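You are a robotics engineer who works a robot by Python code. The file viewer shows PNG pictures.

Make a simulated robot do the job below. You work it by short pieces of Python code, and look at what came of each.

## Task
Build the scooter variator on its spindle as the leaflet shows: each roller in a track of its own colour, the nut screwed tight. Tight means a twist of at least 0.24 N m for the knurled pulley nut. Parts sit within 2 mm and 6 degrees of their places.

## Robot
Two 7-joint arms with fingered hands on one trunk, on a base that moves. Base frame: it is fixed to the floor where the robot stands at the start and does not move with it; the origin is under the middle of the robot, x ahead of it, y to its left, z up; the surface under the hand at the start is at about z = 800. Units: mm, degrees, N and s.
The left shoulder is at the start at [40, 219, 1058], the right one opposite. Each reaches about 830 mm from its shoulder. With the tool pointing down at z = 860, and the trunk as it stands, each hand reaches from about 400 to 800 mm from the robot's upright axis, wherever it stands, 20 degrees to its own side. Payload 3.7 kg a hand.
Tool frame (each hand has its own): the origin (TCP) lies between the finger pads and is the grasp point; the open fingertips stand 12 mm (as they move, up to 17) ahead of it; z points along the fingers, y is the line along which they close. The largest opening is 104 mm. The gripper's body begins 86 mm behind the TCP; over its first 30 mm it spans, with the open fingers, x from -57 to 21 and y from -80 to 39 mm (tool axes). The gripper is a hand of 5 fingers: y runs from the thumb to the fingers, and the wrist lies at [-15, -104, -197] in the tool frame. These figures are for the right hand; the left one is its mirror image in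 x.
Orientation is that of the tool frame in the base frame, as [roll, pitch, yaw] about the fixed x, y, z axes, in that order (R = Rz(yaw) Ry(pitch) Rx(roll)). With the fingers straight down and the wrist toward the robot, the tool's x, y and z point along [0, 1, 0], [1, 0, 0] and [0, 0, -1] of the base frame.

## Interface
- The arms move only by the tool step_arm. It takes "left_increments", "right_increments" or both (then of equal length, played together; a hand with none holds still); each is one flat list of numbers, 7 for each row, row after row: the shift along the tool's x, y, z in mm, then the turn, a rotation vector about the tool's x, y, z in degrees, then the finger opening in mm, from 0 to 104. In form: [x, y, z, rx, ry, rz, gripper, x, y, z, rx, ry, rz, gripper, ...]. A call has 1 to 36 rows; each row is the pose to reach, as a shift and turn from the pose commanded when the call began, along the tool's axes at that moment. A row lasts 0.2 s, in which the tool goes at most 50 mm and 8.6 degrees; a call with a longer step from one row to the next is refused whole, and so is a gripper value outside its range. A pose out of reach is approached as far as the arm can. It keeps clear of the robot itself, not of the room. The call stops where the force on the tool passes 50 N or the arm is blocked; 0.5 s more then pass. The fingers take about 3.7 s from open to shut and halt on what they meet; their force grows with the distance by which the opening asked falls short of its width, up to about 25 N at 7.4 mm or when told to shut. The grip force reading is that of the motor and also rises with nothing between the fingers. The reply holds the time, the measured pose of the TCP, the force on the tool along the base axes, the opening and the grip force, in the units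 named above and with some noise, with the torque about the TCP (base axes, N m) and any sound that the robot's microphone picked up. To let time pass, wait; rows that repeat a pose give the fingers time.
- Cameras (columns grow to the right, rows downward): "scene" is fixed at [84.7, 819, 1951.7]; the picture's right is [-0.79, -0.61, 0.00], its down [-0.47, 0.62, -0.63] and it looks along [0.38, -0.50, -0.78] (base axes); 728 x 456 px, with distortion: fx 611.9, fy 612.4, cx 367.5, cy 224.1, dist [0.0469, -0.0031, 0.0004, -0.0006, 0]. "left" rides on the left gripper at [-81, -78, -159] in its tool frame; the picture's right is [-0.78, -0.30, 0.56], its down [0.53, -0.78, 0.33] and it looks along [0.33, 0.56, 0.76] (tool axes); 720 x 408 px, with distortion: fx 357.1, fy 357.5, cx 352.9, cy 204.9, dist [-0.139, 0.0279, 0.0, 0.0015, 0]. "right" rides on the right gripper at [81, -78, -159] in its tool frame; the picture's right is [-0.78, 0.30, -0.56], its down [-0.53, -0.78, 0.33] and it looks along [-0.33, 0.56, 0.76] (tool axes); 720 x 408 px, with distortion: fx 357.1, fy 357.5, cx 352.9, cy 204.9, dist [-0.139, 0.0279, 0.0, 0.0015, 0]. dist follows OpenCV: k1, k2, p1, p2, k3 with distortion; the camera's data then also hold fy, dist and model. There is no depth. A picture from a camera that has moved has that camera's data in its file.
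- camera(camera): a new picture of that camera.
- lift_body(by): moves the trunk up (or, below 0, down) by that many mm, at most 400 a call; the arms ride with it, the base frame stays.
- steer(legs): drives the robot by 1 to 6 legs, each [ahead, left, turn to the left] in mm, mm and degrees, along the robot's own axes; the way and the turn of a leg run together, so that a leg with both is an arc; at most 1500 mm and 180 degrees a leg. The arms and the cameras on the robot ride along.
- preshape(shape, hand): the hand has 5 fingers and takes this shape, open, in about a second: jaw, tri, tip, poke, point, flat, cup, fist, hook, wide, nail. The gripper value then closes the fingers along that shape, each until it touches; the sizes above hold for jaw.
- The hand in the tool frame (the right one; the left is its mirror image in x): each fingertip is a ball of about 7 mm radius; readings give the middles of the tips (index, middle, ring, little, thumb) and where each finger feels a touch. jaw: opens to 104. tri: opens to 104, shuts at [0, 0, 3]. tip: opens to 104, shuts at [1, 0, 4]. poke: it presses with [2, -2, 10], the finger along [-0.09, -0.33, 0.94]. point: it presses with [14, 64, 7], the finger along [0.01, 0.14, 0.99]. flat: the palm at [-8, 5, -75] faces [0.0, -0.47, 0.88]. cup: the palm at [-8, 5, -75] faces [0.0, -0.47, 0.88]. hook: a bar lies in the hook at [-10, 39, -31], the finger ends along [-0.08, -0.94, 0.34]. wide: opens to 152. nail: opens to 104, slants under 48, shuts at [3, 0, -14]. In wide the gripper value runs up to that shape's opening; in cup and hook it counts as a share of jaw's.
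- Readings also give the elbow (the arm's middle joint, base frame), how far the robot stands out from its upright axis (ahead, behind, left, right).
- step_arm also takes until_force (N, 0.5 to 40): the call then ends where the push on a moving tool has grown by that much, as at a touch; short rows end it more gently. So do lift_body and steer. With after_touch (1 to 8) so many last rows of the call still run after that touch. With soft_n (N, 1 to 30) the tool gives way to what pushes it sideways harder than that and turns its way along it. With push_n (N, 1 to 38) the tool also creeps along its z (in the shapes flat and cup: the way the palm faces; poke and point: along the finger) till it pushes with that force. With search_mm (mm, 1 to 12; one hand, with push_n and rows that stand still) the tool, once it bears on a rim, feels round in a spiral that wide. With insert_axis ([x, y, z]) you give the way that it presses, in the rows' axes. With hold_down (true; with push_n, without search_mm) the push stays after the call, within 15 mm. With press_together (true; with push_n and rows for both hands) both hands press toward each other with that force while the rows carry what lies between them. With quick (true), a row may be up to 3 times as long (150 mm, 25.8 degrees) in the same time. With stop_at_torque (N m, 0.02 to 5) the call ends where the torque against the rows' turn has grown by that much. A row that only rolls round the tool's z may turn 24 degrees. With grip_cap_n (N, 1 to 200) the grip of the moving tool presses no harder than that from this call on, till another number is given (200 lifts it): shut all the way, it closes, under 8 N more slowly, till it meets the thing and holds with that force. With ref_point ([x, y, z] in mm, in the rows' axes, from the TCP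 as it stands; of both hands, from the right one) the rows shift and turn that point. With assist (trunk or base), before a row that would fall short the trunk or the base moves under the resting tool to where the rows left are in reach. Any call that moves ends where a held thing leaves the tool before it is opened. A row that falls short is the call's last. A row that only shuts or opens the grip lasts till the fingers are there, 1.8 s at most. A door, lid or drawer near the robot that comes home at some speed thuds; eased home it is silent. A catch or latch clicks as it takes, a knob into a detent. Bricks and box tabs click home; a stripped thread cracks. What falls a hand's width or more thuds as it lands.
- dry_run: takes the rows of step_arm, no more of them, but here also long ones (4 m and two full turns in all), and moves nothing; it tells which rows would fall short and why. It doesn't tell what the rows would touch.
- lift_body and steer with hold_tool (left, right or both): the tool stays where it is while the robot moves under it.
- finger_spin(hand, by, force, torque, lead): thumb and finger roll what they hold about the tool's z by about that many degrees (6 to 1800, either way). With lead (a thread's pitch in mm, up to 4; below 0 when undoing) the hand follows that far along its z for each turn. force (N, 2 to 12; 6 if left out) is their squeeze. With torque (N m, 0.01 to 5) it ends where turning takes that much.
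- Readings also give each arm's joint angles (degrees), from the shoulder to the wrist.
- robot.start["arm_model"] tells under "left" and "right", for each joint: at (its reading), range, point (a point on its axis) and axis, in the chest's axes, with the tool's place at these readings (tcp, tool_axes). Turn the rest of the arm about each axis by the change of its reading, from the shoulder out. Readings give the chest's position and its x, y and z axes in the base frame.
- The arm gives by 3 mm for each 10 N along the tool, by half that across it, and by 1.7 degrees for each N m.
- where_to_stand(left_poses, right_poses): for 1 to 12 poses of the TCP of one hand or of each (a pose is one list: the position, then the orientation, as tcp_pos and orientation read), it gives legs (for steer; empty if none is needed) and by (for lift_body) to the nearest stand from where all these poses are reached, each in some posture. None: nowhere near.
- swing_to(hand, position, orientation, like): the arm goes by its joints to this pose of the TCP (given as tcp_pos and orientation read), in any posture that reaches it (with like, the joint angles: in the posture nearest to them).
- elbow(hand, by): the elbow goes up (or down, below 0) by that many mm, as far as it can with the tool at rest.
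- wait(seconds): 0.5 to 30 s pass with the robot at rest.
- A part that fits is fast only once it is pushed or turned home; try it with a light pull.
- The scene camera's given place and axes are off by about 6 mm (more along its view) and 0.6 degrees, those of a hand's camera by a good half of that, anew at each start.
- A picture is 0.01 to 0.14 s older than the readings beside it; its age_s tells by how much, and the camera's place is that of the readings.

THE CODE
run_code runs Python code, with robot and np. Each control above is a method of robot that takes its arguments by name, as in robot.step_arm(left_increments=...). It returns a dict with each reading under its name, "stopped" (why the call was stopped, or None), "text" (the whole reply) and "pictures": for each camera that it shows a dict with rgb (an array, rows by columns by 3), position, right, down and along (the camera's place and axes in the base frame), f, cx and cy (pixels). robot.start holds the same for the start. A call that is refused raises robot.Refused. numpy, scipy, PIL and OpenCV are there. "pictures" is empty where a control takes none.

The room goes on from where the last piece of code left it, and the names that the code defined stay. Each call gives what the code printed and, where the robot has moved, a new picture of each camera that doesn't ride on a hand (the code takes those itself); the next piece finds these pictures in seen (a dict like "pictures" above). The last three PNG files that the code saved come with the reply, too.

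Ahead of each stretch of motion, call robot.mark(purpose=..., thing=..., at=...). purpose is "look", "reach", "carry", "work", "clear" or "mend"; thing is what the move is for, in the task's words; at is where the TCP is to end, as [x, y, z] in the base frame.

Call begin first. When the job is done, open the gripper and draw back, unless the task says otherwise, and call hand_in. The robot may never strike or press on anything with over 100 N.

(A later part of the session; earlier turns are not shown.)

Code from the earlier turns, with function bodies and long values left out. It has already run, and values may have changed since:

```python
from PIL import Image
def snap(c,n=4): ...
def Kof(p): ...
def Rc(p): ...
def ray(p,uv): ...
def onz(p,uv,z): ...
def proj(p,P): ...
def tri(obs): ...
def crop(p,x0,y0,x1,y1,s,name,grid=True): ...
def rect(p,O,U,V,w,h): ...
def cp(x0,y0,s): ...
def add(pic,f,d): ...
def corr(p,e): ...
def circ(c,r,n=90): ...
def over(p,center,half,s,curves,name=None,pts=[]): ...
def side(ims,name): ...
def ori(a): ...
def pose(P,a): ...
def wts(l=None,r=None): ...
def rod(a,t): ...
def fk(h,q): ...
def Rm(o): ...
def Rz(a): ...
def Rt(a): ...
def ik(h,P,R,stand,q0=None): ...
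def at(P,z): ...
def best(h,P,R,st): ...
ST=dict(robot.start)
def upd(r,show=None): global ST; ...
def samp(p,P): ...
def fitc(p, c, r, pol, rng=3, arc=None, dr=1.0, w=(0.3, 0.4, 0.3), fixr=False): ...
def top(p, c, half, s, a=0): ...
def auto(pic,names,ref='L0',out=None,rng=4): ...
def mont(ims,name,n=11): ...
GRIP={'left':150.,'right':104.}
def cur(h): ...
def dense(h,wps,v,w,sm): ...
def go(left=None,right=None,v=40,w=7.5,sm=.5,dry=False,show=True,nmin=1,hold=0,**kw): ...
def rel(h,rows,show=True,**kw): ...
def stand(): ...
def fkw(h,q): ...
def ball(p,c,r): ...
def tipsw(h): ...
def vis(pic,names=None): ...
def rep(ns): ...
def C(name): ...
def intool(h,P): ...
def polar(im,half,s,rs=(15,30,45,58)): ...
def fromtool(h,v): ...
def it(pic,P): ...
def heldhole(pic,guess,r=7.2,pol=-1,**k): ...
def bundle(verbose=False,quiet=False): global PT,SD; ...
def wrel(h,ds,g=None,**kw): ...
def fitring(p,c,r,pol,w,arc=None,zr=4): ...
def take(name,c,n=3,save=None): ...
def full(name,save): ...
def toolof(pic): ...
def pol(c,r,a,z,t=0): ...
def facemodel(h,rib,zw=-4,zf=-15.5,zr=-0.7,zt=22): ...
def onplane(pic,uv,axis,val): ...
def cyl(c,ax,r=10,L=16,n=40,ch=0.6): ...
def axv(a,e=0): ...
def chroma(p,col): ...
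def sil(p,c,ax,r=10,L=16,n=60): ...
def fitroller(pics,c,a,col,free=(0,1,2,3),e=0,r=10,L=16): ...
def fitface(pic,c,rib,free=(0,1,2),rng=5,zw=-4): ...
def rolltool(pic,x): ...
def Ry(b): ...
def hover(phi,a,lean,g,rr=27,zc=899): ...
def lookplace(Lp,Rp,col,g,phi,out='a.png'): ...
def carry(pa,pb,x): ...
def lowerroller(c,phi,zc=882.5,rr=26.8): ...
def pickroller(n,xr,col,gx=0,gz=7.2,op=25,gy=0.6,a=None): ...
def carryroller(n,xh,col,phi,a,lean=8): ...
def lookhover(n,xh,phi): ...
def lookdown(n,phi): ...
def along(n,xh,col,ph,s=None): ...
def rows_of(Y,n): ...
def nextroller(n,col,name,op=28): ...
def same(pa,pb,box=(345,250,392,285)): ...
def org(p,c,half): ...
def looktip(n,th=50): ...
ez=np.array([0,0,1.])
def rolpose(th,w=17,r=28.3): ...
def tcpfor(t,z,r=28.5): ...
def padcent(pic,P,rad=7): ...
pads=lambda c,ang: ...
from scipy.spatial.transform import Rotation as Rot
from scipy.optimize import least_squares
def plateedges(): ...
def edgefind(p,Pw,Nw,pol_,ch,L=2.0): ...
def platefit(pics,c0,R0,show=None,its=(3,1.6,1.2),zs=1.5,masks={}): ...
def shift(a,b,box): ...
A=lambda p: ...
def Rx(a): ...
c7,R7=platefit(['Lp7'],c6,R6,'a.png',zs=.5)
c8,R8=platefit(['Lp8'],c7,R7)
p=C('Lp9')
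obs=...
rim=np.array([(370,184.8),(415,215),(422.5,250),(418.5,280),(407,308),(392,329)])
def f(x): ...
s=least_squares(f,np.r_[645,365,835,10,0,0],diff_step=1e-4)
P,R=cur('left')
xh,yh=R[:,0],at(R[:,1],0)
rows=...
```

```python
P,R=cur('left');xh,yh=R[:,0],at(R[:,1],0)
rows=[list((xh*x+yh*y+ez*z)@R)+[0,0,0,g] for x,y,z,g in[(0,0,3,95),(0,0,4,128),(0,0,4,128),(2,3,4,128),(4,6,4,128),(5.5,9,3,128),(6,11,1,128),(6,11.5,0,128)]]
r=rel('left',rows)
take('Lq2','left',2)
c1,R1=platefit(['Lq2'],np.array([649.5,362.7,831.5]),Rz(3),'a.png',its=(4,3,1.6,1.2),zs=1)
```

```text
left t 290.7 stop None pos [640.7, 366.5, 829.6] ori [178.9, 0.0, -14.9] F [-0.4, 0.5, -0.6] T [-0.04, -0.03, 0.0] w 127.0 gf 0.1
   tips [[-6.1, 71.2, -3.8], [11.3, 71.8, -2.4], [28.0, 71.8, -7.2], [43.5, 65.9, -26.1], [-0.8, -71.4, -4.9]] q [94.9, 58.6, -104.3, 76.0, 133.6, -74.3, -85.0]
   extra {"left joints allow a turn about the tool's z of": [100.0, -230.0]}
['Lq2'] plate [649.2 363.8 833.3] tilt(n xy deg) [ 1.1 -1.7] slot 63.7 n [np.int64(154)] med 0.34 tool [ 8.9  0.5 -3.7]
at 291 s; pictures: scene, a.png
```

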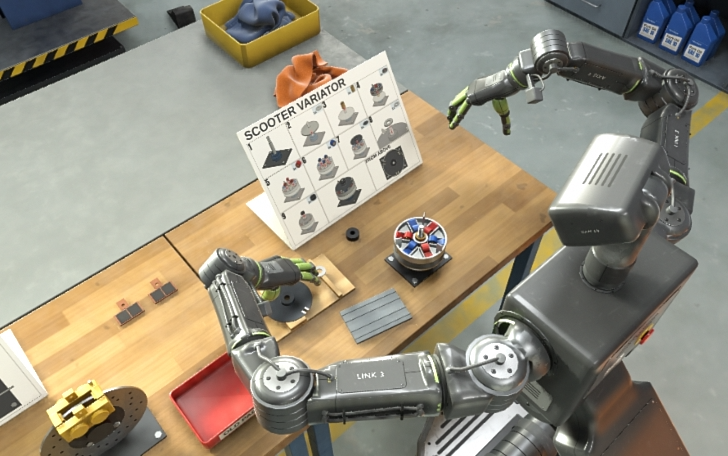

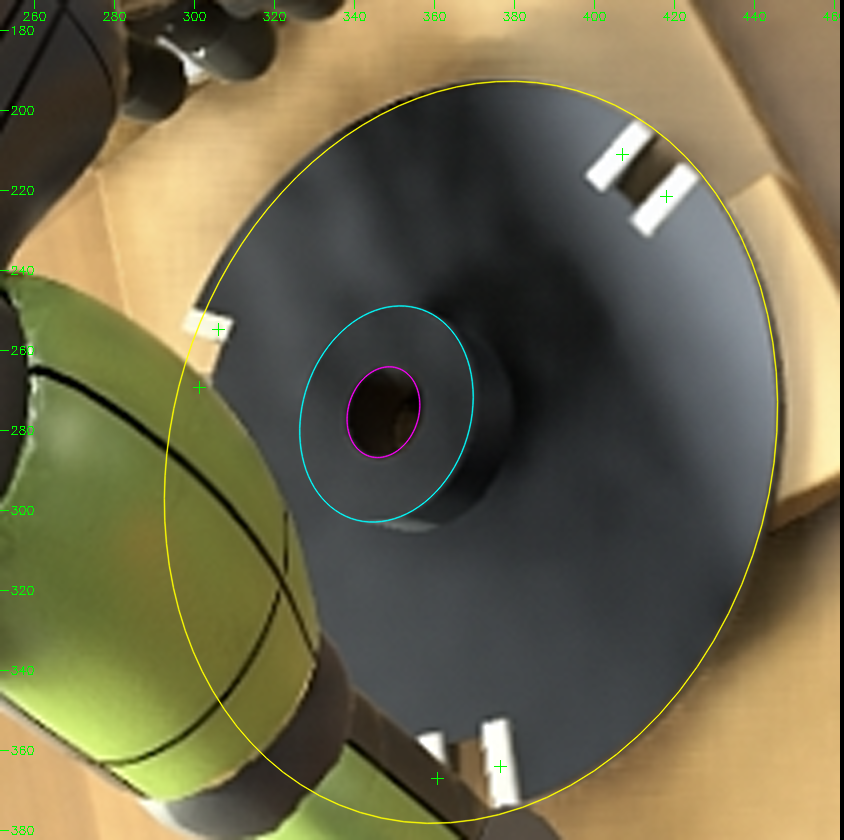

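```python
r=wrel('left',[-z*ez-yh*y for z,y in((2,.3),(5,.6),(9,1),(12.5,1),(15,1),(17,1),(18.5,1),(20,1),(21.5,1),(23,1))],g=116,until_force=3)
take('Lq3','left',2)
c1,R1=platefit(['Lq3'],np.array([649.5,363,832.5]),Rz(3),'a.png',its=(4,3,1.6,1.2),zs=1)
```

```text
left t 295.1 stop stopped in row 8 (left hand): the force on the tool changed by as much as was asked; the commanded pose now lies on the row's line, as far along as the tool got pos [642.9, 368.2, 815.4] ori [178.9, 0.0, -14.9] F [-0.1, 0.1, 1.7] T [-0.02, 0.01, 0.02] w 114.8 gf 0.2
   tips [[-6.4, 65.1, 0.0], [11.8, 65.1, 1.5], [27.2, 66.3, -4.4], [42.4, 63.0, -23.3], [0.4, -64.8, -1.7]] q [92.8, 58.4, -103.9, 75.5, 133.3, -73.1, -86.2]
   extra {'left_touch': [None, [8.5, 68.3, 9.3], None, None, [-0.2, -66.2, 5.9]], "left joints allow a turn about the tool's z of": [100.0, -230.0], 'stopped in row 8 (left hand)': "the force on the tool changed by as much as was asked; the commanded pose now lies on the row's line, as far along as the tool got"}
['Lq3'] plate [648.3 364.1 831.4] tilt(n xy deg) [-0.2  2.2] slot 64.0 n [np.int64(128)] med 0.27 tool [  6.3   2.9 -16. ]
at 295 s; pictures: scene, a.png
```

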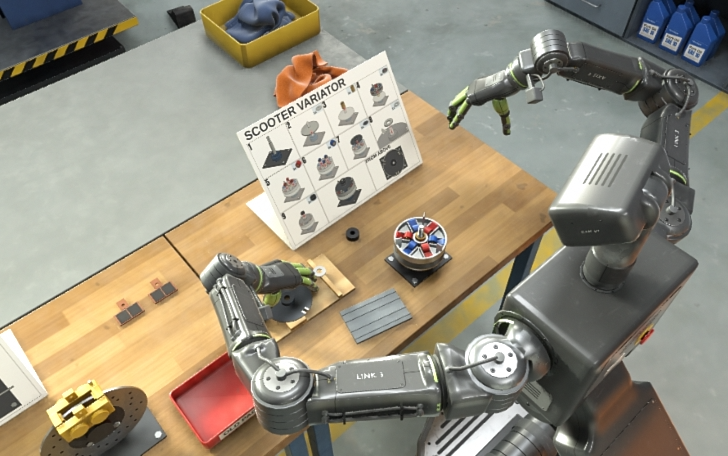

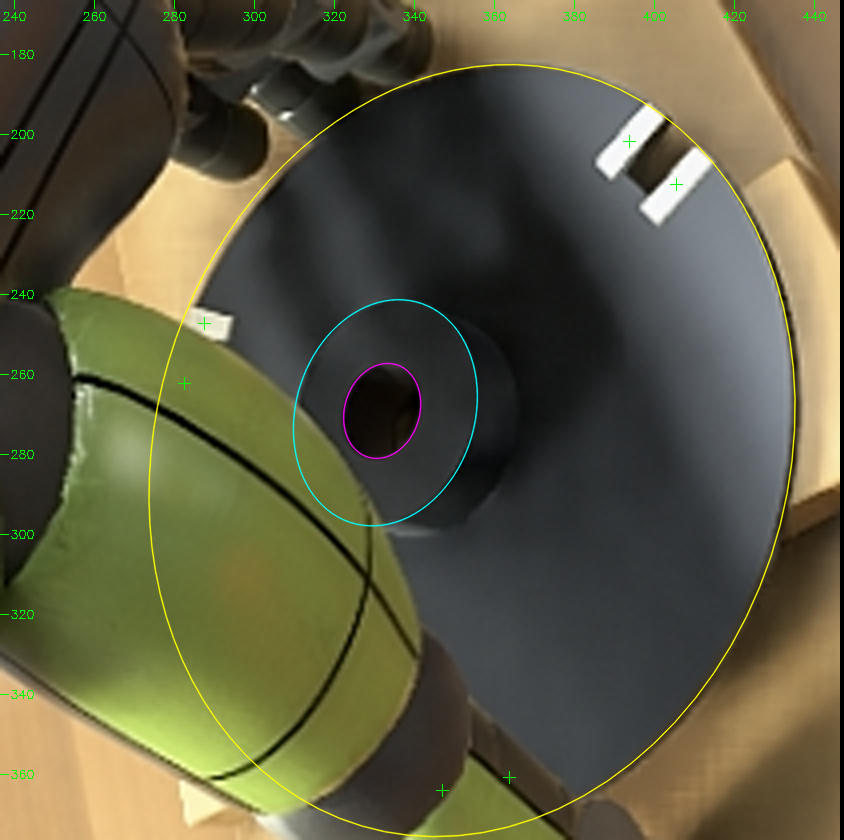

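```python
r=rel('left',[[0,0,0,0,0,0,95]]*6,push_n=6,grip_cap_n=16)
take('Lq4','left',2)
c1,R1=platefit(['Lq4'],c1+[0,2,0],Rz(3),'a.png',its=(4,3,1.6,1.2),zs=1)
```

```text
left t 300.3 stop None pos [641.2, 366.7, 819.3] ori [178.7, 0.1, -15.0] F [-0.9, -1.0, 4.9] T [0.04, -0.01, -0.04] w 97.6 gf 8.9
   tips [[-6.1, 58.0, 2.5], [11.0, 56.7, 3.8], [28.1, 55.5, 1.2], [42.3, 49.1, -14.9], [-0.1, -56.8, 1.9]] q [93.0, 58.4, -103.7, 75.5, 133.3, -73.6, -85.9]
   extra {'left_mean force': [-0.51, 0.9, 6.87], 'left_touch': [[-4.7, 52.2, -1.4], [10.9, 52.3, 2.1], [24.6, 51.1, 0.3], None, [0.1, -51.1, -2.3]], 'right_mean force': [-0.1, 0.07, -0.03], "left joints allow a turn about the tool's z of": [100.0, -230.0]}
['Lq4'] plate [648.8 364.5 831.3] tilt(n xy deg) [-0.4  1.1] slot 64.9 n [np.int64(128)] med 0.23 tool [  7.9   0.4 -12.1]
at 301 s; pictures: scene, a.png
```

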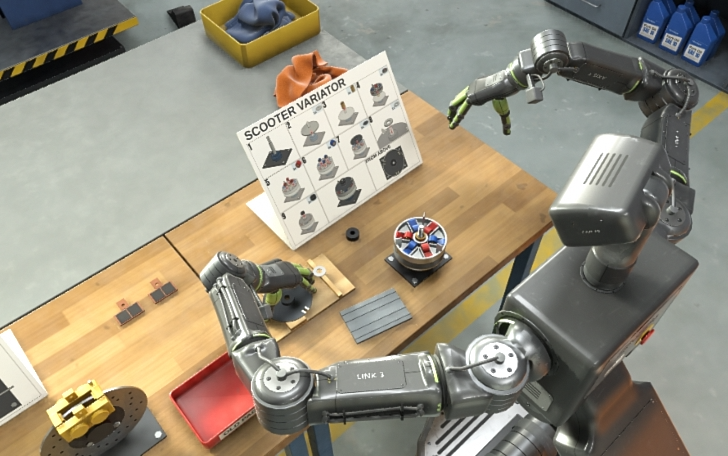

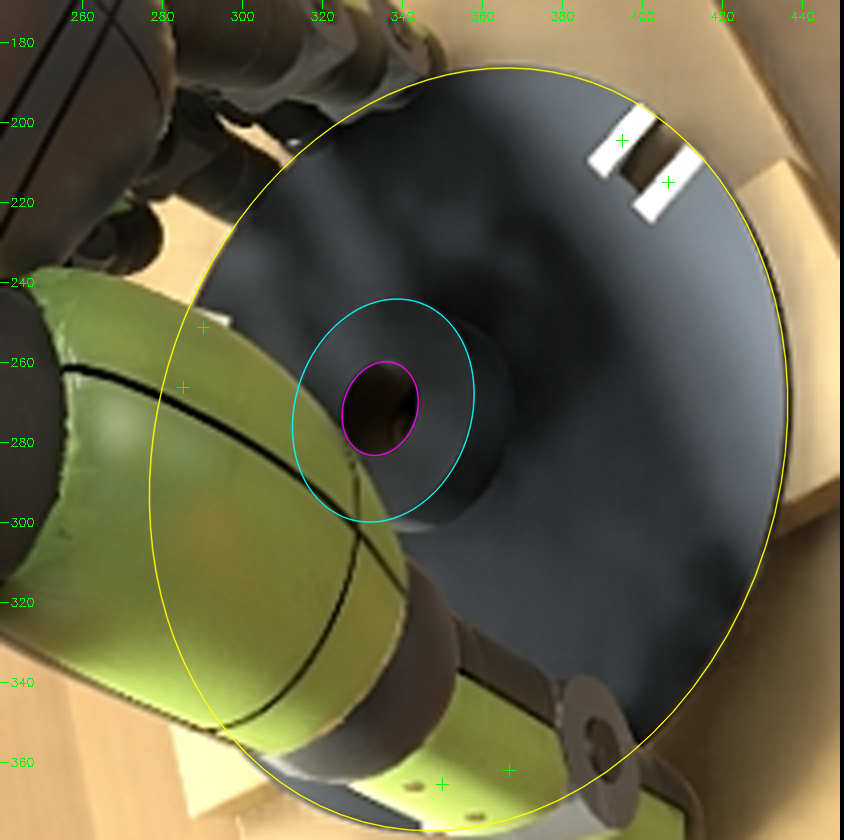

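```python
r=rel('left',[[0,0,0,0,0,0,87]]*6,push_n=7,grip_cap_n=200)
take('Lq5','left',1)
c1,R1=platefit(['Lq5'],c1,R1,'a.png',zs=1);print(shift('Lq4','Lq5',(380,190,420,228)))
```

```text
left t 304.1 stop None pos [642.9, 368.8, 818.2] ori [178.9, 0.1, -14.9] F [-2.0, 1.2, 6.3] T [0.13, 0.01, -0.03] w 99.0 gf 25.1
   tips [[-6.1, 58.0, 2.5], [11.0, 56.7, 3.8], [26.9, 55.8, 1.6], [42.4, 50.9, -16.2], [0.0, -54.6, 2.9]] q [93.0, 58.4, -103.7, 75.4, 133.1, -73.6, -85.9]
   extra {'left_mean force': [-0.75, 2.03, 6.62], 'left_touch': [[-4.9, 53.4, -1.2], [10.2, 54.3, 1.1], [25.2, 51.7, 1.3], None, [0.2, -49.6, -1.4]], 'right_mean force': [0.15, 0.13, 0.18], "left joints allow a turn about the tool's z of": [100.0, -230.0]}
['Lq5'] plate [649.6 364.5 831.5] tilt(n xy deg) [0.4 1.7] slot 64.6 n [np.int64(121)] med 0.26 tool [  7.6   2.7 -13.3]
(-1.0, -1.2, 0.98)
at 304 s; pictures: scene, a.png
```

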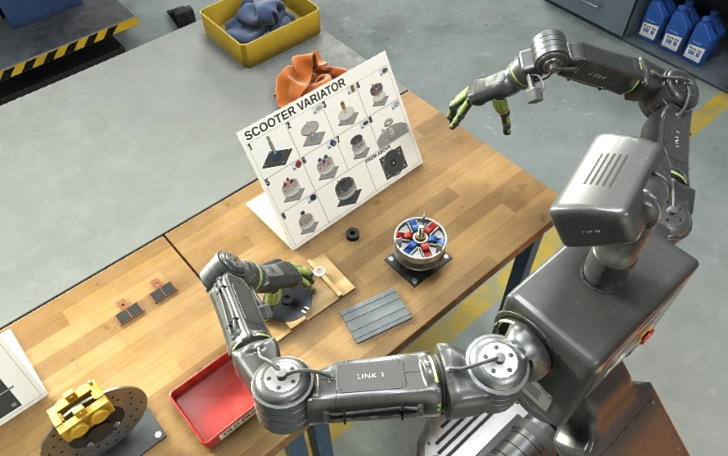

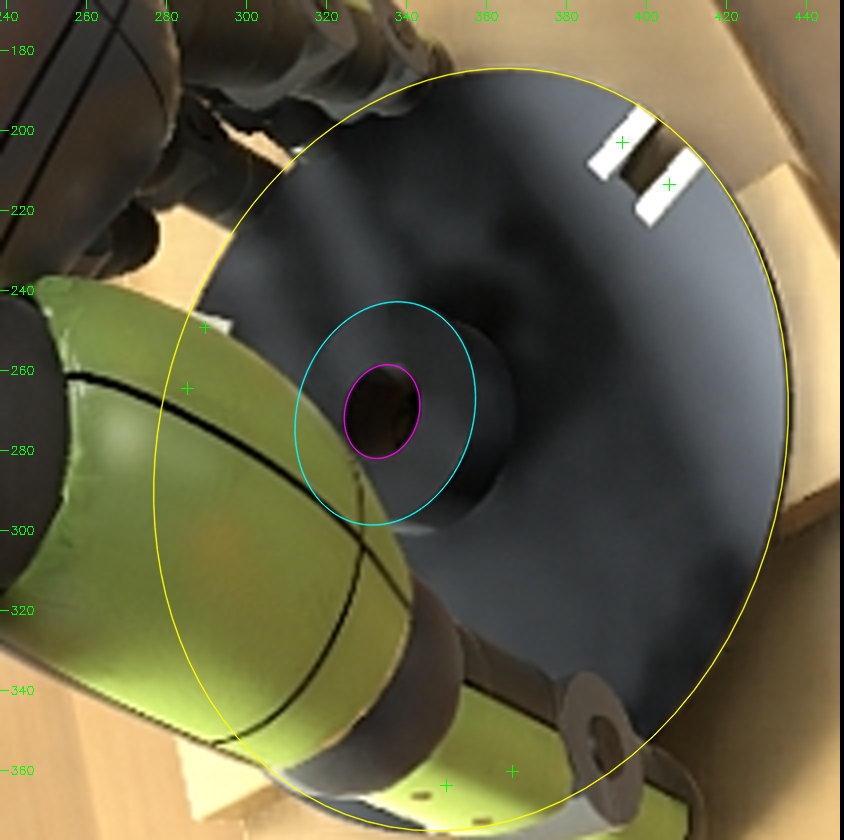

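```python
robot.mark(purpose='carry',thing='ramp plate',at=[484,102,897])
r=wrel('left',[z*ez for z in(1,2.5,4.5,7,9)])
take('Lq6','left',2)
c2,R2=platefit(['Lq6'],c1+[0,0,6],R1,'a.png');print(shift('Lq5','Lq6',(380,190,420,228)),shift('Lq5','Lq6',(318,255,350,288)))
```

```text
left t 306.0 stop None pos [642.3, 367.6, 829.8] ori [178.9, -0.3, -14.9] F [-0.3, -0.1, 10.8] T [0.39, -0.08, 0.0] w 93.4 gf 25.1
   tips [[-6.0, 52.3, 4.9], [11.1, 50.9, 4.0], [25.3, 53.1, 1.1], [42.4, 50.9, -16.2], [1.4, -43.3, 5.0]] q [94.1, 58.8, -103.0, 76.1, 132.8, -74.4, -84.8]
   extra {'left_touch': [[-4.4, 46.2, -2.8], None, None, None, [0.9, -43.3, 10.9]], "left joints allow a turn about the tool's z of": [100.0, -230.0]}
['Lq6'] plate [653.4 368.  838. ] tilt(n xy deg) [ 9.9 12.9] slot 60.5 n [np.int64(58)] med 0.34 tool [10.6 -3.  -8.2]
(3.6, 8.0, 0.25) (-4.0, -8.0, 0.48)
at 306 s; pictures: scene, a.png
```

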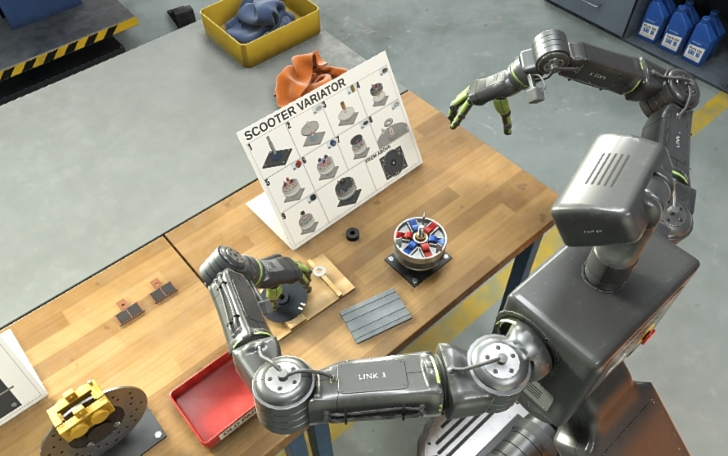

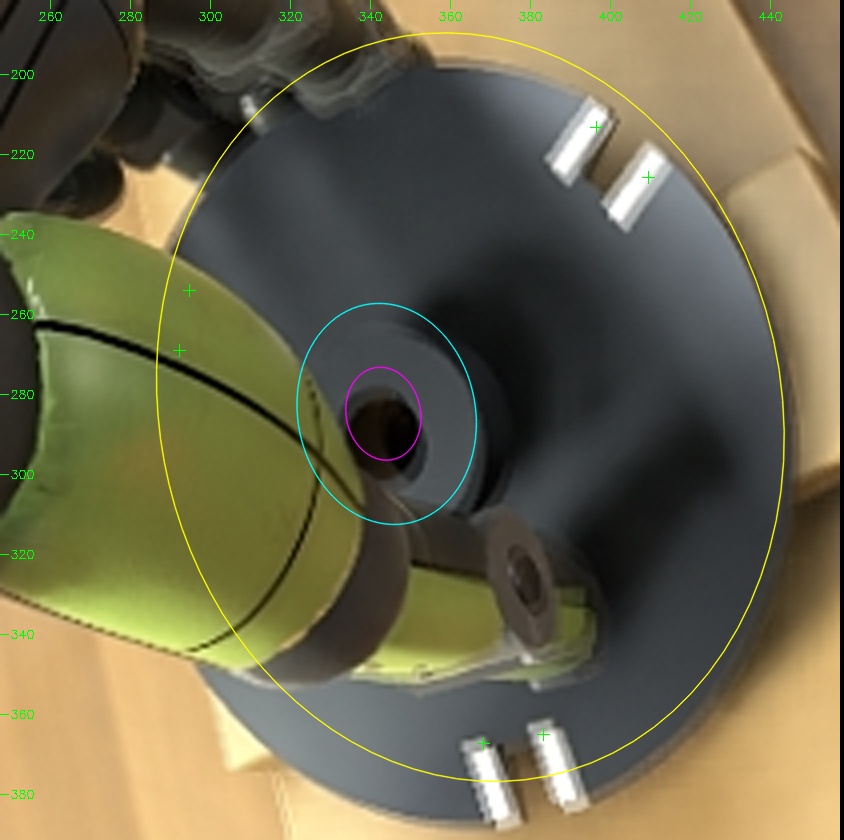

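```python
take('Lq7','left',1)
print({k:ST[k] for k in('clock','left_tcp_pos','left_ft_force','left_fingertips','left_touch','left_width','left_grasp_force')})
c2,R2=platefit(['Lq7'],np.array([652,374,833.]),Rx(-7)@Rz(2),'a.png',its=(5,4,3,1.6,1.2),zs=2)
```

```text
{'clock': 306.0, 'left_tcp_pos': [642.3, 367.6, 829.8], 'left_ft_force': [-0.3, -0.1, 10.8], 'left_fingertips': [[-6.0, 52.3, 4.9], [11.1, 50.9, 4.0], [25.3, 53.1, 1.1], [42.4, 50.9, -16.2], [1.4, -43.3, 5.0]], 'left_touch': [[-4.4, 46.2, -2.8], None, None, None, [0.9, -43.3, 10.9]], 'left_width': 93.4, 'left_grasp_force': 25.1}
['Lq7'] plate [650.  374.5 833. ] tilt(n xy deg) [1.8 7.1] slot 61.8 n [np.int64(19)] med 0.33 tool [ 5.6 -8.6 -3.3]
at 308 s; pictures: a.png
```

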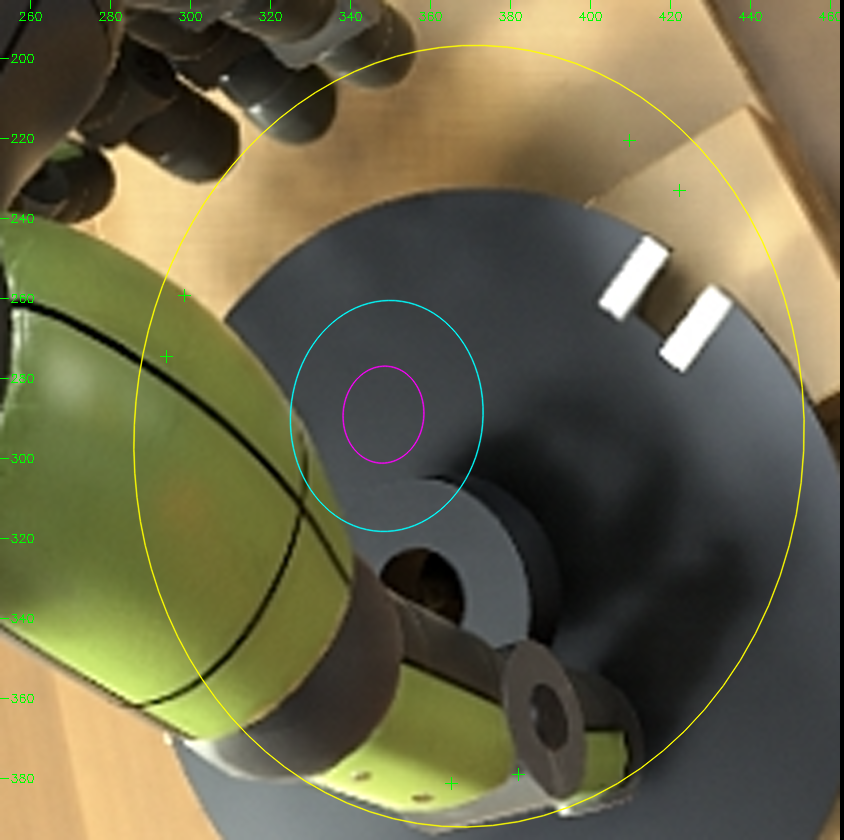

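```python
def platefrom(pic,obs,rim,x0):
    p=C(pic)
    def f(x):
        R=Rot.from_rotvec(np.radians(x[3:])).as_matrix()
        q=proj(p,x[:3]+circ(np.array([0,0,-10.4]),53)@R.T); q=np.vstack([q[:-1]+(q[1:]-q[:-1])*u for u in np.linspace(0,1,40)])
        return np.r_[np.concatenate([proj(p,x[:3]+R@m)[0]-u for m,u in obs]),[np.linalg.norm(q-u,axis=1).min() for u in rim]]
    s=least_squares(f,x0,diff_step=1e-4);print(s.x.round(1),s.fun.round(1));return s.x[:3],Rot.from_rotvec(np.radians(s.x[3:])).as_matrix()
PD=np.array(pads(np.array([0,0,-10.]),61))
c2,R2=platefrom('Lq7',[(np.zeros(3),(358,335)),(PD[3],(410.5,254.5)),(PD[2],(426,267.5))],np.array([(310,263),(335,241),(370,232.3),(398,237),(450,281),(460,299),(305,392)]),np.r_[655,392,833,-3,1,1])
c2,R2=platefit(['Lq7'],c2,R2,'a.png',its=(3,1.6,1.2),zs=2);full('Lq7','b.png')
print('offset along 77deg',(c2[:2]-10*R2[:2,2]-[651,378.5])@axv(77)[:2],(c2[:2]-[651,378.5])@axv(-13)[:2])
```

```text
[660.1 395.9 830.5 -12.2   2.3   8.6] [-1.  -0.2  0.3  0.5 -0.  -0.5  0.8  0.6  0.6  0.3  0.9  0.1  0.5]
['Lq7'] plate [659.6 396.7 831.3] tilt(n xy deg) [ 2.2 10.7] slot 69.5 n [np.int64(110)] med 0.17 tool [  9.3 -32.5  -2.1]
offset along 77deg 17.711095822025257 4.2977669659246445
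at 308 s; pictures: a.png, b.png
```

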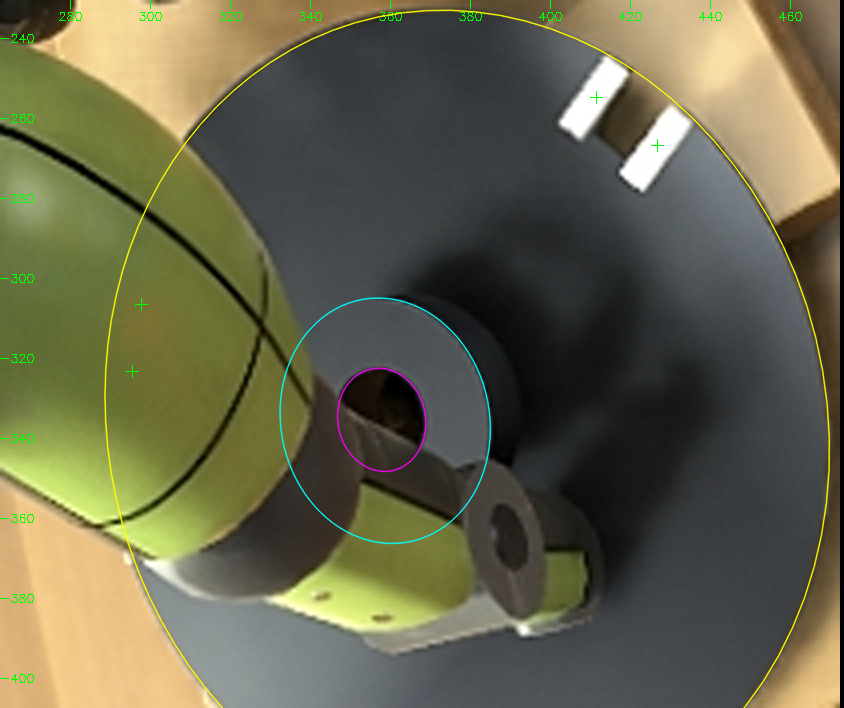

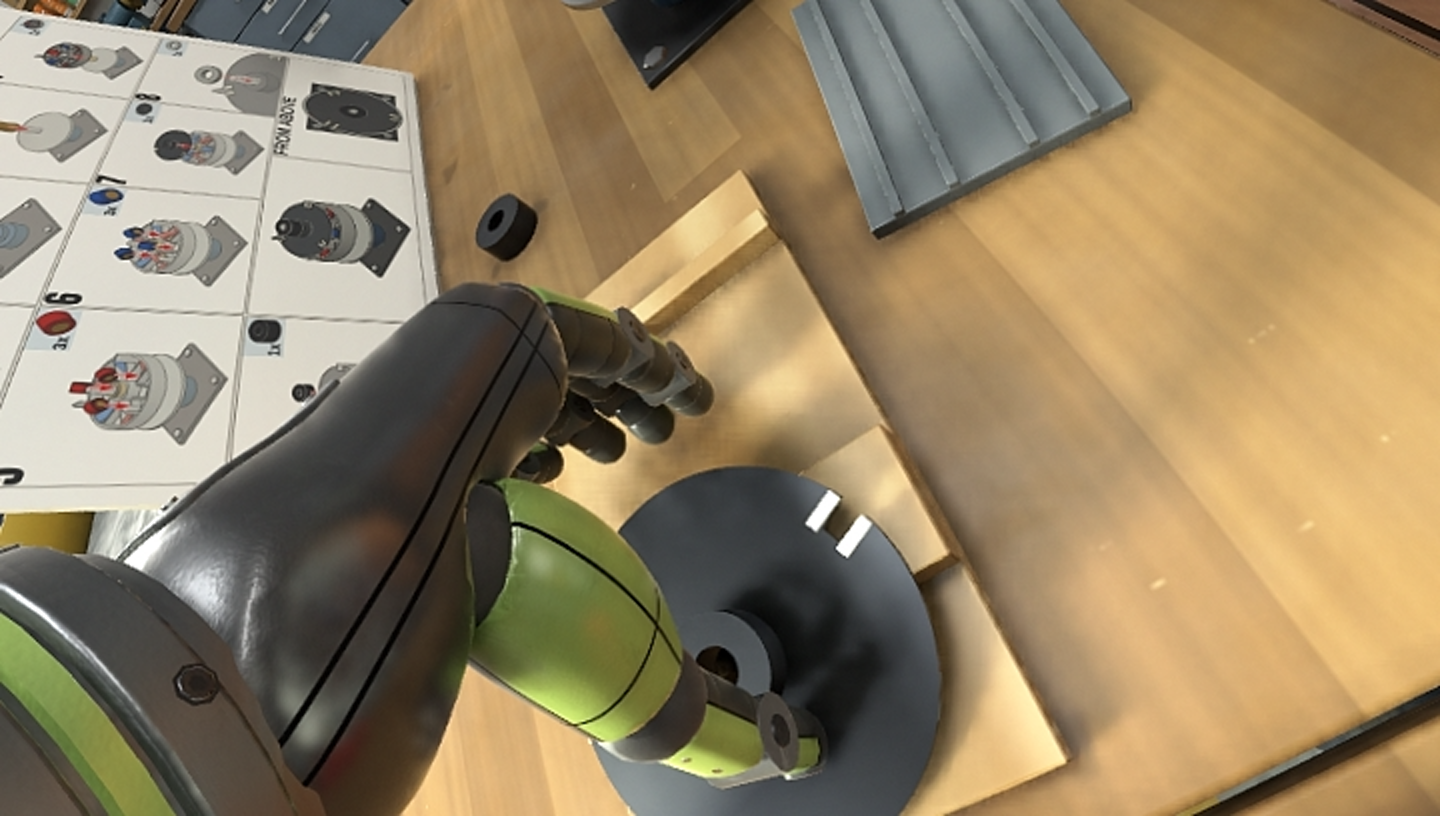

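```python
robot.mark(purpose='mend',thing='ramp plate',at=[654,380,830])
P,R=cur('left');yh=at(R[:,1],0);xh=R[:,0]
r=wrel('left',[y*yh+z*ez+x*xh for x,y,z in[(0,2,.3),(0,6,1),(0,10,1.5),(0,14,2),(0,16,3),(0,15.5,7),(0,14,13),(2,10,19),(5,2,21),(8,-8,21),(9.5,-13,21)]],g=87)
take('Lq8','left',2)
c2,R2=platefit(['Lq8'],np.array([655,380,832.5]),Rz(8),'a.png',its=(6,5,4,3,1.6,1.2),zs=1)
```

```text
left t 309.6 stop stopped in row 1 (left hand): the held thing left the tool; the commanded pose is now the measured one pos [642.3, 368.4, 825.8] ori [179.4, 0.0, -14.7] F [0.5, 1.9, 1.8] T [0.13, -0.02, 0.0] w 87.5 gf 0.0
   tips [[-5.6, 49.6, 3.9], [11.1, 50.2, 3.8], [26.3, 50.7, -0.5], [41.8, 48.0, -13.1], [-0.5, -49.5, 3.2]] q [94.1, 58.7, -103.3, 76.3, 132.3, -74.2, -84.3]
   extra {'left_touch': [None, None, None, None, [0.3, -47.6, 6.6]], "left joints allow a turn about the tool's z of": [100.0, -240.0], 'stopped in row 1 (left hand)': 'the held thing left the tool; the commanded pose is now the measured one'}
['Lq8'] plate [657.1 381.4 832.6] tilt(n xy deg) [ 0.9 25.9] slot 63.8 n [np.int64(25)] med 0.45 tool [ 11.  -16.3  -7. ]
at 310 s; pictures: scene, a.png
```

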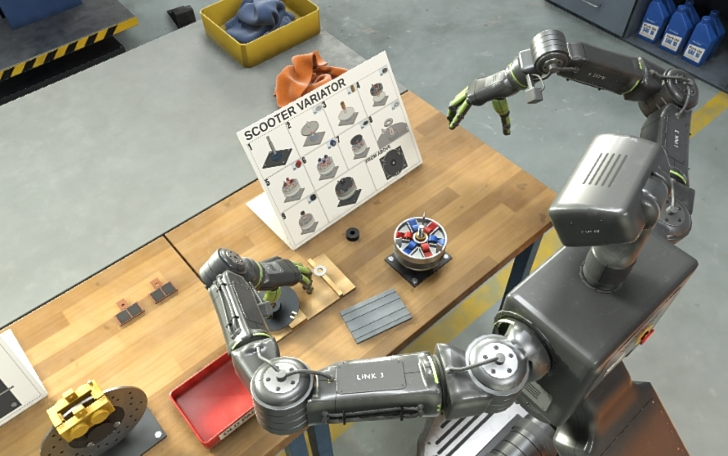

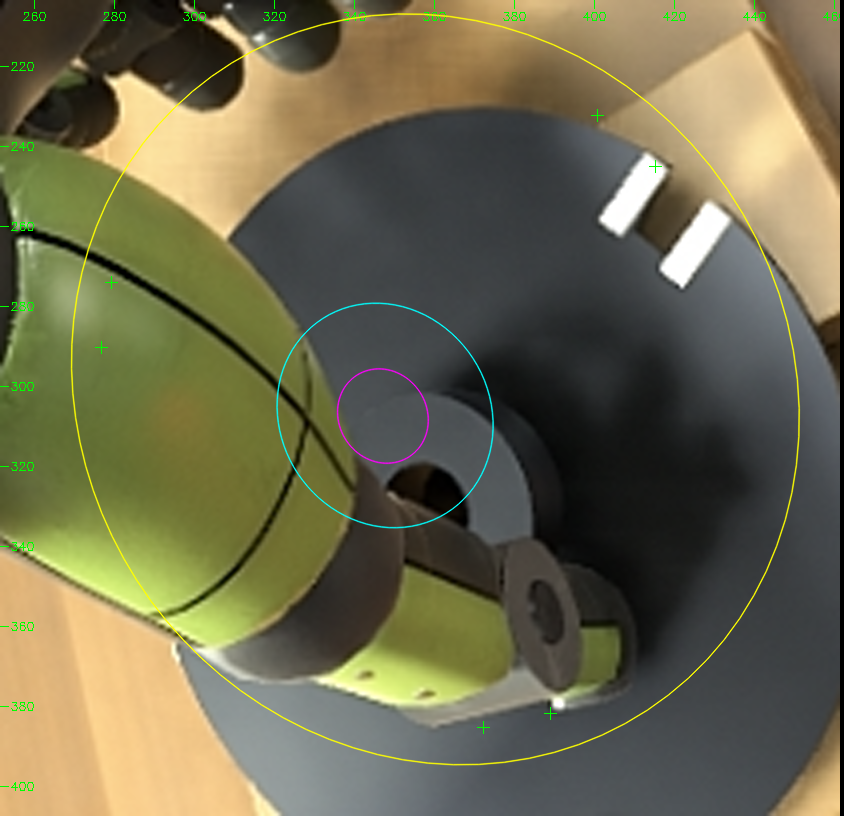

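```python
P,R=cur('left');yh=at(R[:,1],0);xh=R[:,0]
r=wrel('left',[y*yh+z*ez+x*xh for x,y,z in[(0.3,2,.5),(1,6,2),(1.5,10,3.3),(2,14,4.5),(2,15.5,6),(2,15,11),(2,13,17),(4,9,22),(7,1,24),(10,-9,24),(11.5,-15,24)]],g=87)
take('Lq8','left',2);print(cur('left')[0])
c2,R2=platefit(['Lq8'],np.array([658,380,832.5]),Rz(8),'a.png',its=(6,5,4,3,1.6,1.2),zs=1)
```

```text
left t 314.6 stop None pos [657.6, 379.6, 850.9] ori [179.2, 0.0, -14.8] F [-0.3, -0.6, -0.3] T [-0.01, 0.0, 0.0] w 86.9 gf 0.1
   tips [[-5.6, 49.6, 3.9], [11.1, 50.2, 3.8], [26.3, 50.7, -0.5], [42.1, 47.8, -14.9], [-0.1, -50.8, 2.7]] q [94.8, 57.4, -100.6, 70.7, 132.6, -79.7, -85.4]
   extra {"left joints allow a turn about the tool's z of": [100.0, -250.0]}
[657.6 379.6 850.9]
['Lq8'] plate [660.2 381.6 833.1] tilt(n xy deg) [0.3 0.7] slot 74.5 n [np.int64(145)] med 0.37 tool [ 2.  -2.8 17.8]
at 315 s; pictures: scene, a.png
```

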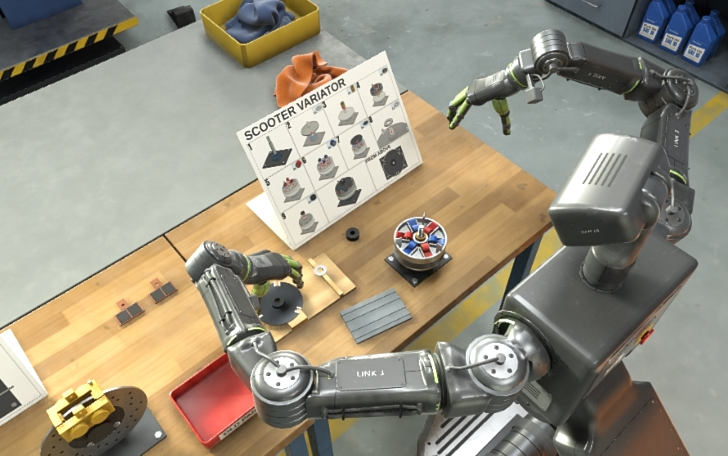

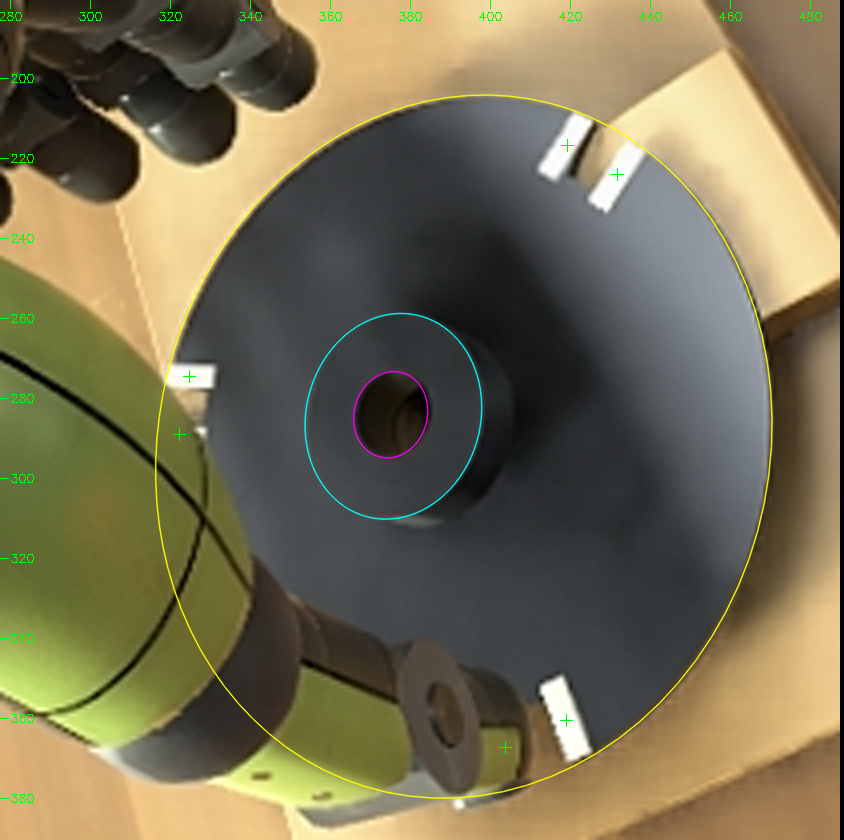

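```python
r=upd(robot.preshape(shape='tri',hand='left'),None);GRIP['left']=104
RG=Rt(-105)@Rx(-3.3)@Rot.from_euler('y',-3,degrees=True).as_matrix()
P,R=cur('left')
go(left=[(at(P+R@np.array([2.4,-2.7,0]),837),RG,44)],v=8,nmin=10)
take('Lq9','left',2)
c2,R2=platefit(['Lq9'],c2,R2,'a.png',zs=.5)
```

```text
left t 320.4 stop None pos [659.3, 382.8, 836.4] ori [176.4, 2.9, -15.3] F [-0.7, 0.8, -0.5] T [-0.02, -0.02, -0.01] w 44.0 gf 0.1
   tips [[-8.7, 29.7, 3.5], [8.7, 28.2, 4.4], [24.8, -7.2, -56.1], [37.3, -8.1, -60.7], [0.0, -29.5, 3.6]] q [91.6, 54.9, -99.8, 64.5, 135.5, -82.8, -88.6]
   extra {"left joints allow a turn about the tool's z of": [90.0, -250.0]}
['Lq9'] plate [659.7 381.8 831.8] tilt(n xy deg) [0.6 1.8] slot 74.1 n [np.int64(165)] med 0.48 tool [0.9 0.6 4.7]
at 321 s; pictures: scene, a.png
```

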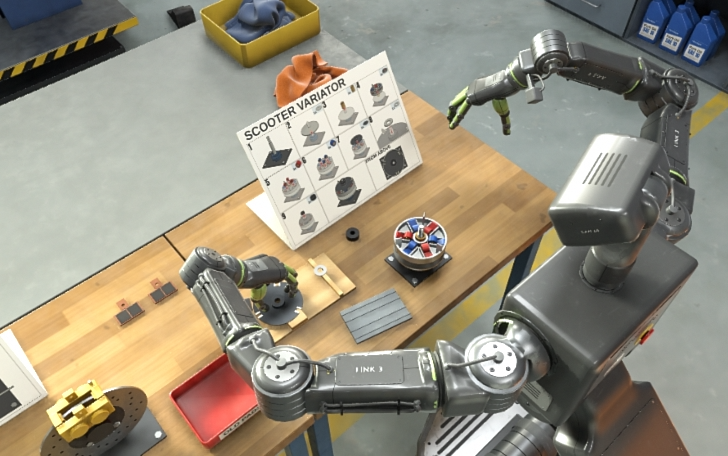

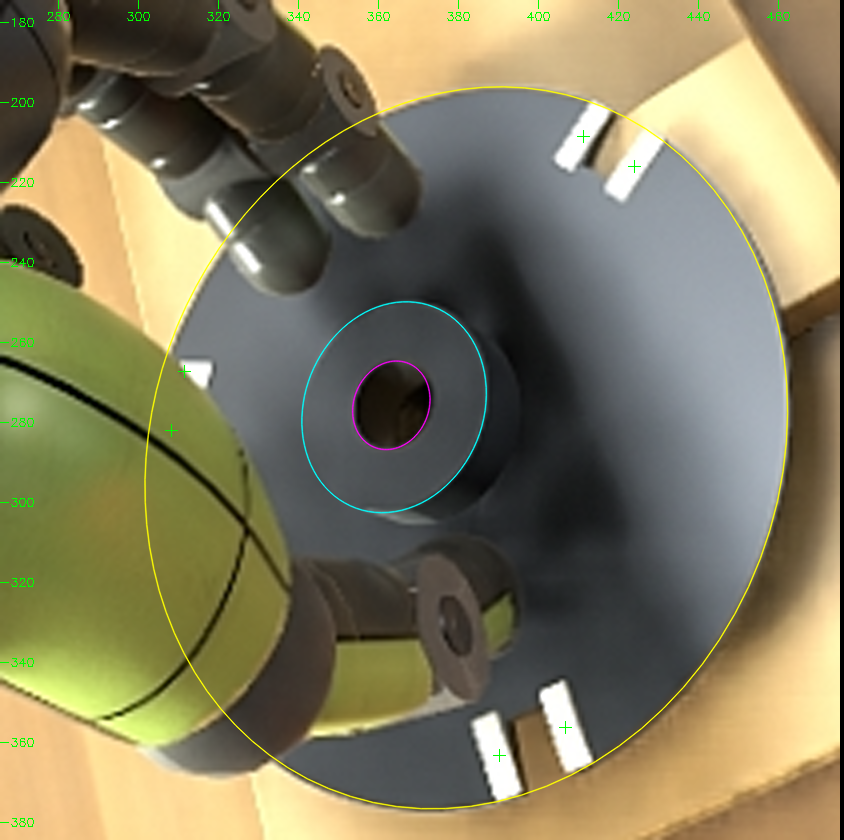

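```python
xh=cur('left')[1][:,0]
r=wrel('left',[.8*xh-z*ez for z in(2,3.5,5,6,7,8,9)],g=34,until_force=2.5)
r=rel('left',[[0,0,0,0,0,0,0]]*10,push_n=7,grip_cap_n=15)
take('Lqa','left',2)
c2,R2=platefit(['Lqa'],c2,R2,'a.png',zs=1)
```

```text
left t 324.2 stop stopped in row 4 (left hand): the force on the tool changed by as much as was asked; the commanded pose now lies on the row's line, as far along as the tool got pos [660.9, 380.6, 833.8] ori [176.4, 2.8, -15.2] F [0.2, -0.4, 2.8] T [0.05, 0.02, -0.01] w 35.2 gf 0.1
   tips [[-9.2, 23.9, 4.3], [8.6, 24.0, 3.9], [25.0, -6.9, -55.3], [37.3, -8.1, -60.7], [0.3, -27.6, 2.9]] q [91.2, 54.5, -99.7, 63.9, 135.4, -82.7, -88.9]
   extra {'left_touch': [None, None, None, None, [-2.1, -31.3, 12.7]], "left joints allow a turn about the tool's z of": [90.0, -250.0], 'stopped in row 4 (left hand)': "the force on the tool changed by as much as was asked; the commanded pose now lies on the row's line, as far along as the tool got"}
left t 327.7 stop None pos [660.6, 381.2, 833.4] ori [176.6, 2.8, -15.2] F [-0.2, 1.3, 7.9] T [0.14, 0.0, 0.02] w 23.2 gf 15.2
   tips [[-8.3, 19.1, 4.5], [10.0, 18.7, 2.7], [24.6, -4.7, -64.6], [37.1, -5.8, -70.2], [0.3, -17.6, 2.4]] q [90.9, 54.5, -99.4, 63.8, 135.2, -82.7, -89.0]
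   extra {'left_mean force': [0.41, 0.55, 6.64], 'left_touch': [[-8.5, 15.2, 4.0], [7.7, 15.9, 4.7], None, None, [-0.9, -16.3, 6.3]], 'right_mean force': [0.03, 0.02, 0.05], "left joints allow a turn about the tool's z of": [90.0, -250.0]}
['Lqa'] plate [660.9 380.5 833.3] tilt(n xy deg) [1.8 5.3] slot 73.4 n [np.int64(168)] med 0.39 tool [0.5 0.6 0.1]
at 328 s; pictures: scene, a.png
```

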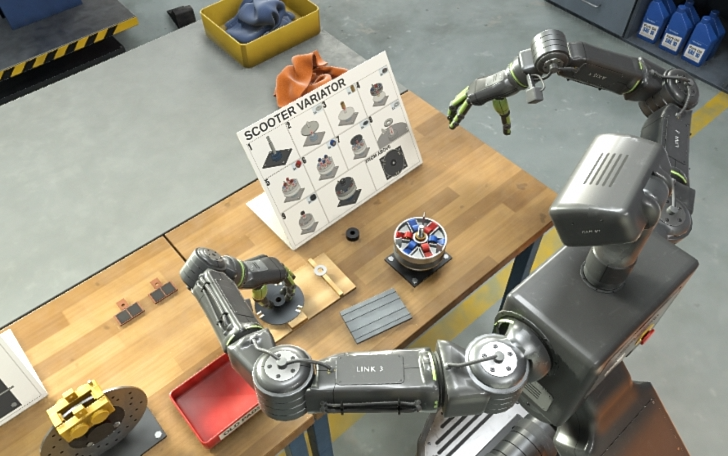

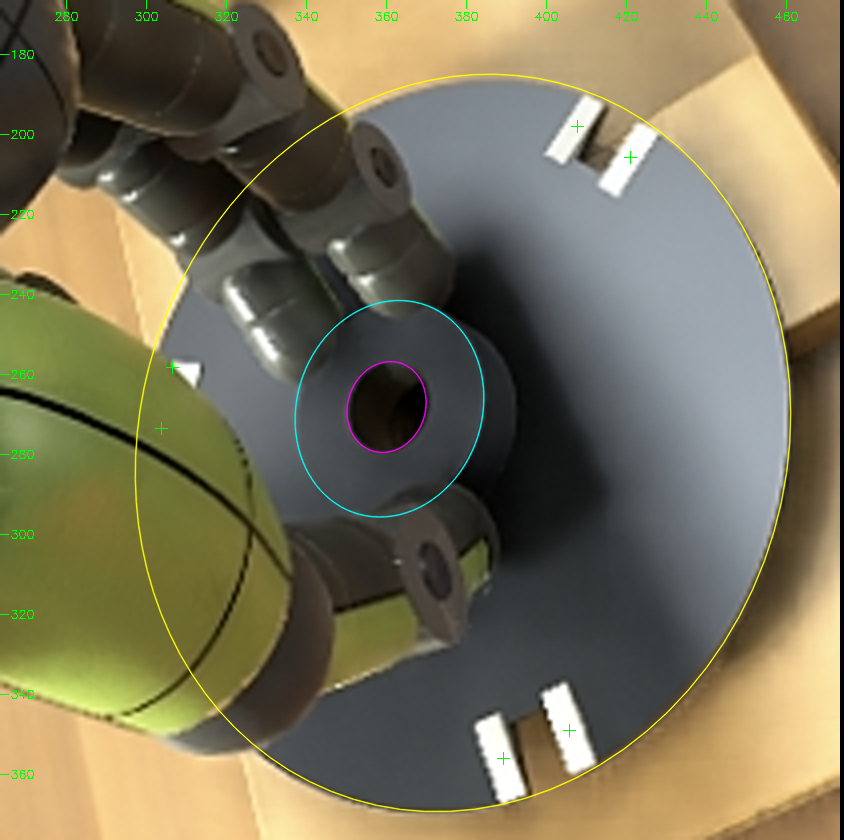

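```python
P,R=cur('left')
r=rel('left',[[0,0,-1.5,0,0,0,44]],show=False)
go(left=[(at(P-3*Rt(-105)[:,0],848),-105,60)],v=8,nmin=5,show=False)
r=upd(robot.preshape(shape='nail',hand='left'),'left');GRIP['left']=104
go(left=[(at(cur('left')[0],842),-105,42)],nmin=10,hold=1)
take('Ln1','left',2)
c2,R2=platefit(['Ln1'],at(c2,832.5),Rz(13),None,zs=.5)
p=C('Ln1');over(p,cur('left')[0],110,5,[ball(p,t,6) for t in tipsw('left')[[0,4]]],'a.png');
```

```text
left t 333.3 stop None pos [657.0, 383.3, 845.9] ori [-179.9, 0.4, -15.1] F [-0.5, 0.1, -0.4] T [-0.02, 0.01, 0.02] w 104.2 gf 0.0
   tips [[-1.4, 58.0, 1.7], [10.4, -4.5, -41.1], [24.5, -7.1, -55.2], [37.0, -8.2, -62.0], [0.2, -59.9, 1.4]] q [93.8, 57.2, -99.5, 70.4, 131.0, -80.3, -85.3]
left t 336.9 stop None pos [657.6, 381.4, 841.5] ori [179.8, 0.1, -15.1] F [0.2, 0.2, 0.2] T [0.03, 0.01, 0.0] w 41.3 gf 0.2
   tips [[-0.6, 27.9, -14.3], [8.7, -4.1, -47.4], [24.5, -7.1, -55.2], [37.0, -8.2, -62.0], [-1.3, -28.8, -15.0]] q [93.2, 57.5, -99.3, 70.7, 131.1, -79.6, -85.7]
   extra {"left joints allow a turn about the tool's z of": [100.0, -230.0]}
['Ln1'] plate [658.  378.5 833.4] tilt(n xy deg) [ 2.3 -0.9] slot 74.0 n [np.int64(153)] med 0.34 tool [1.2 2.7 8.2]
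a.png crop 248 164 5
at 337 s; pictures: scene, a.png
```

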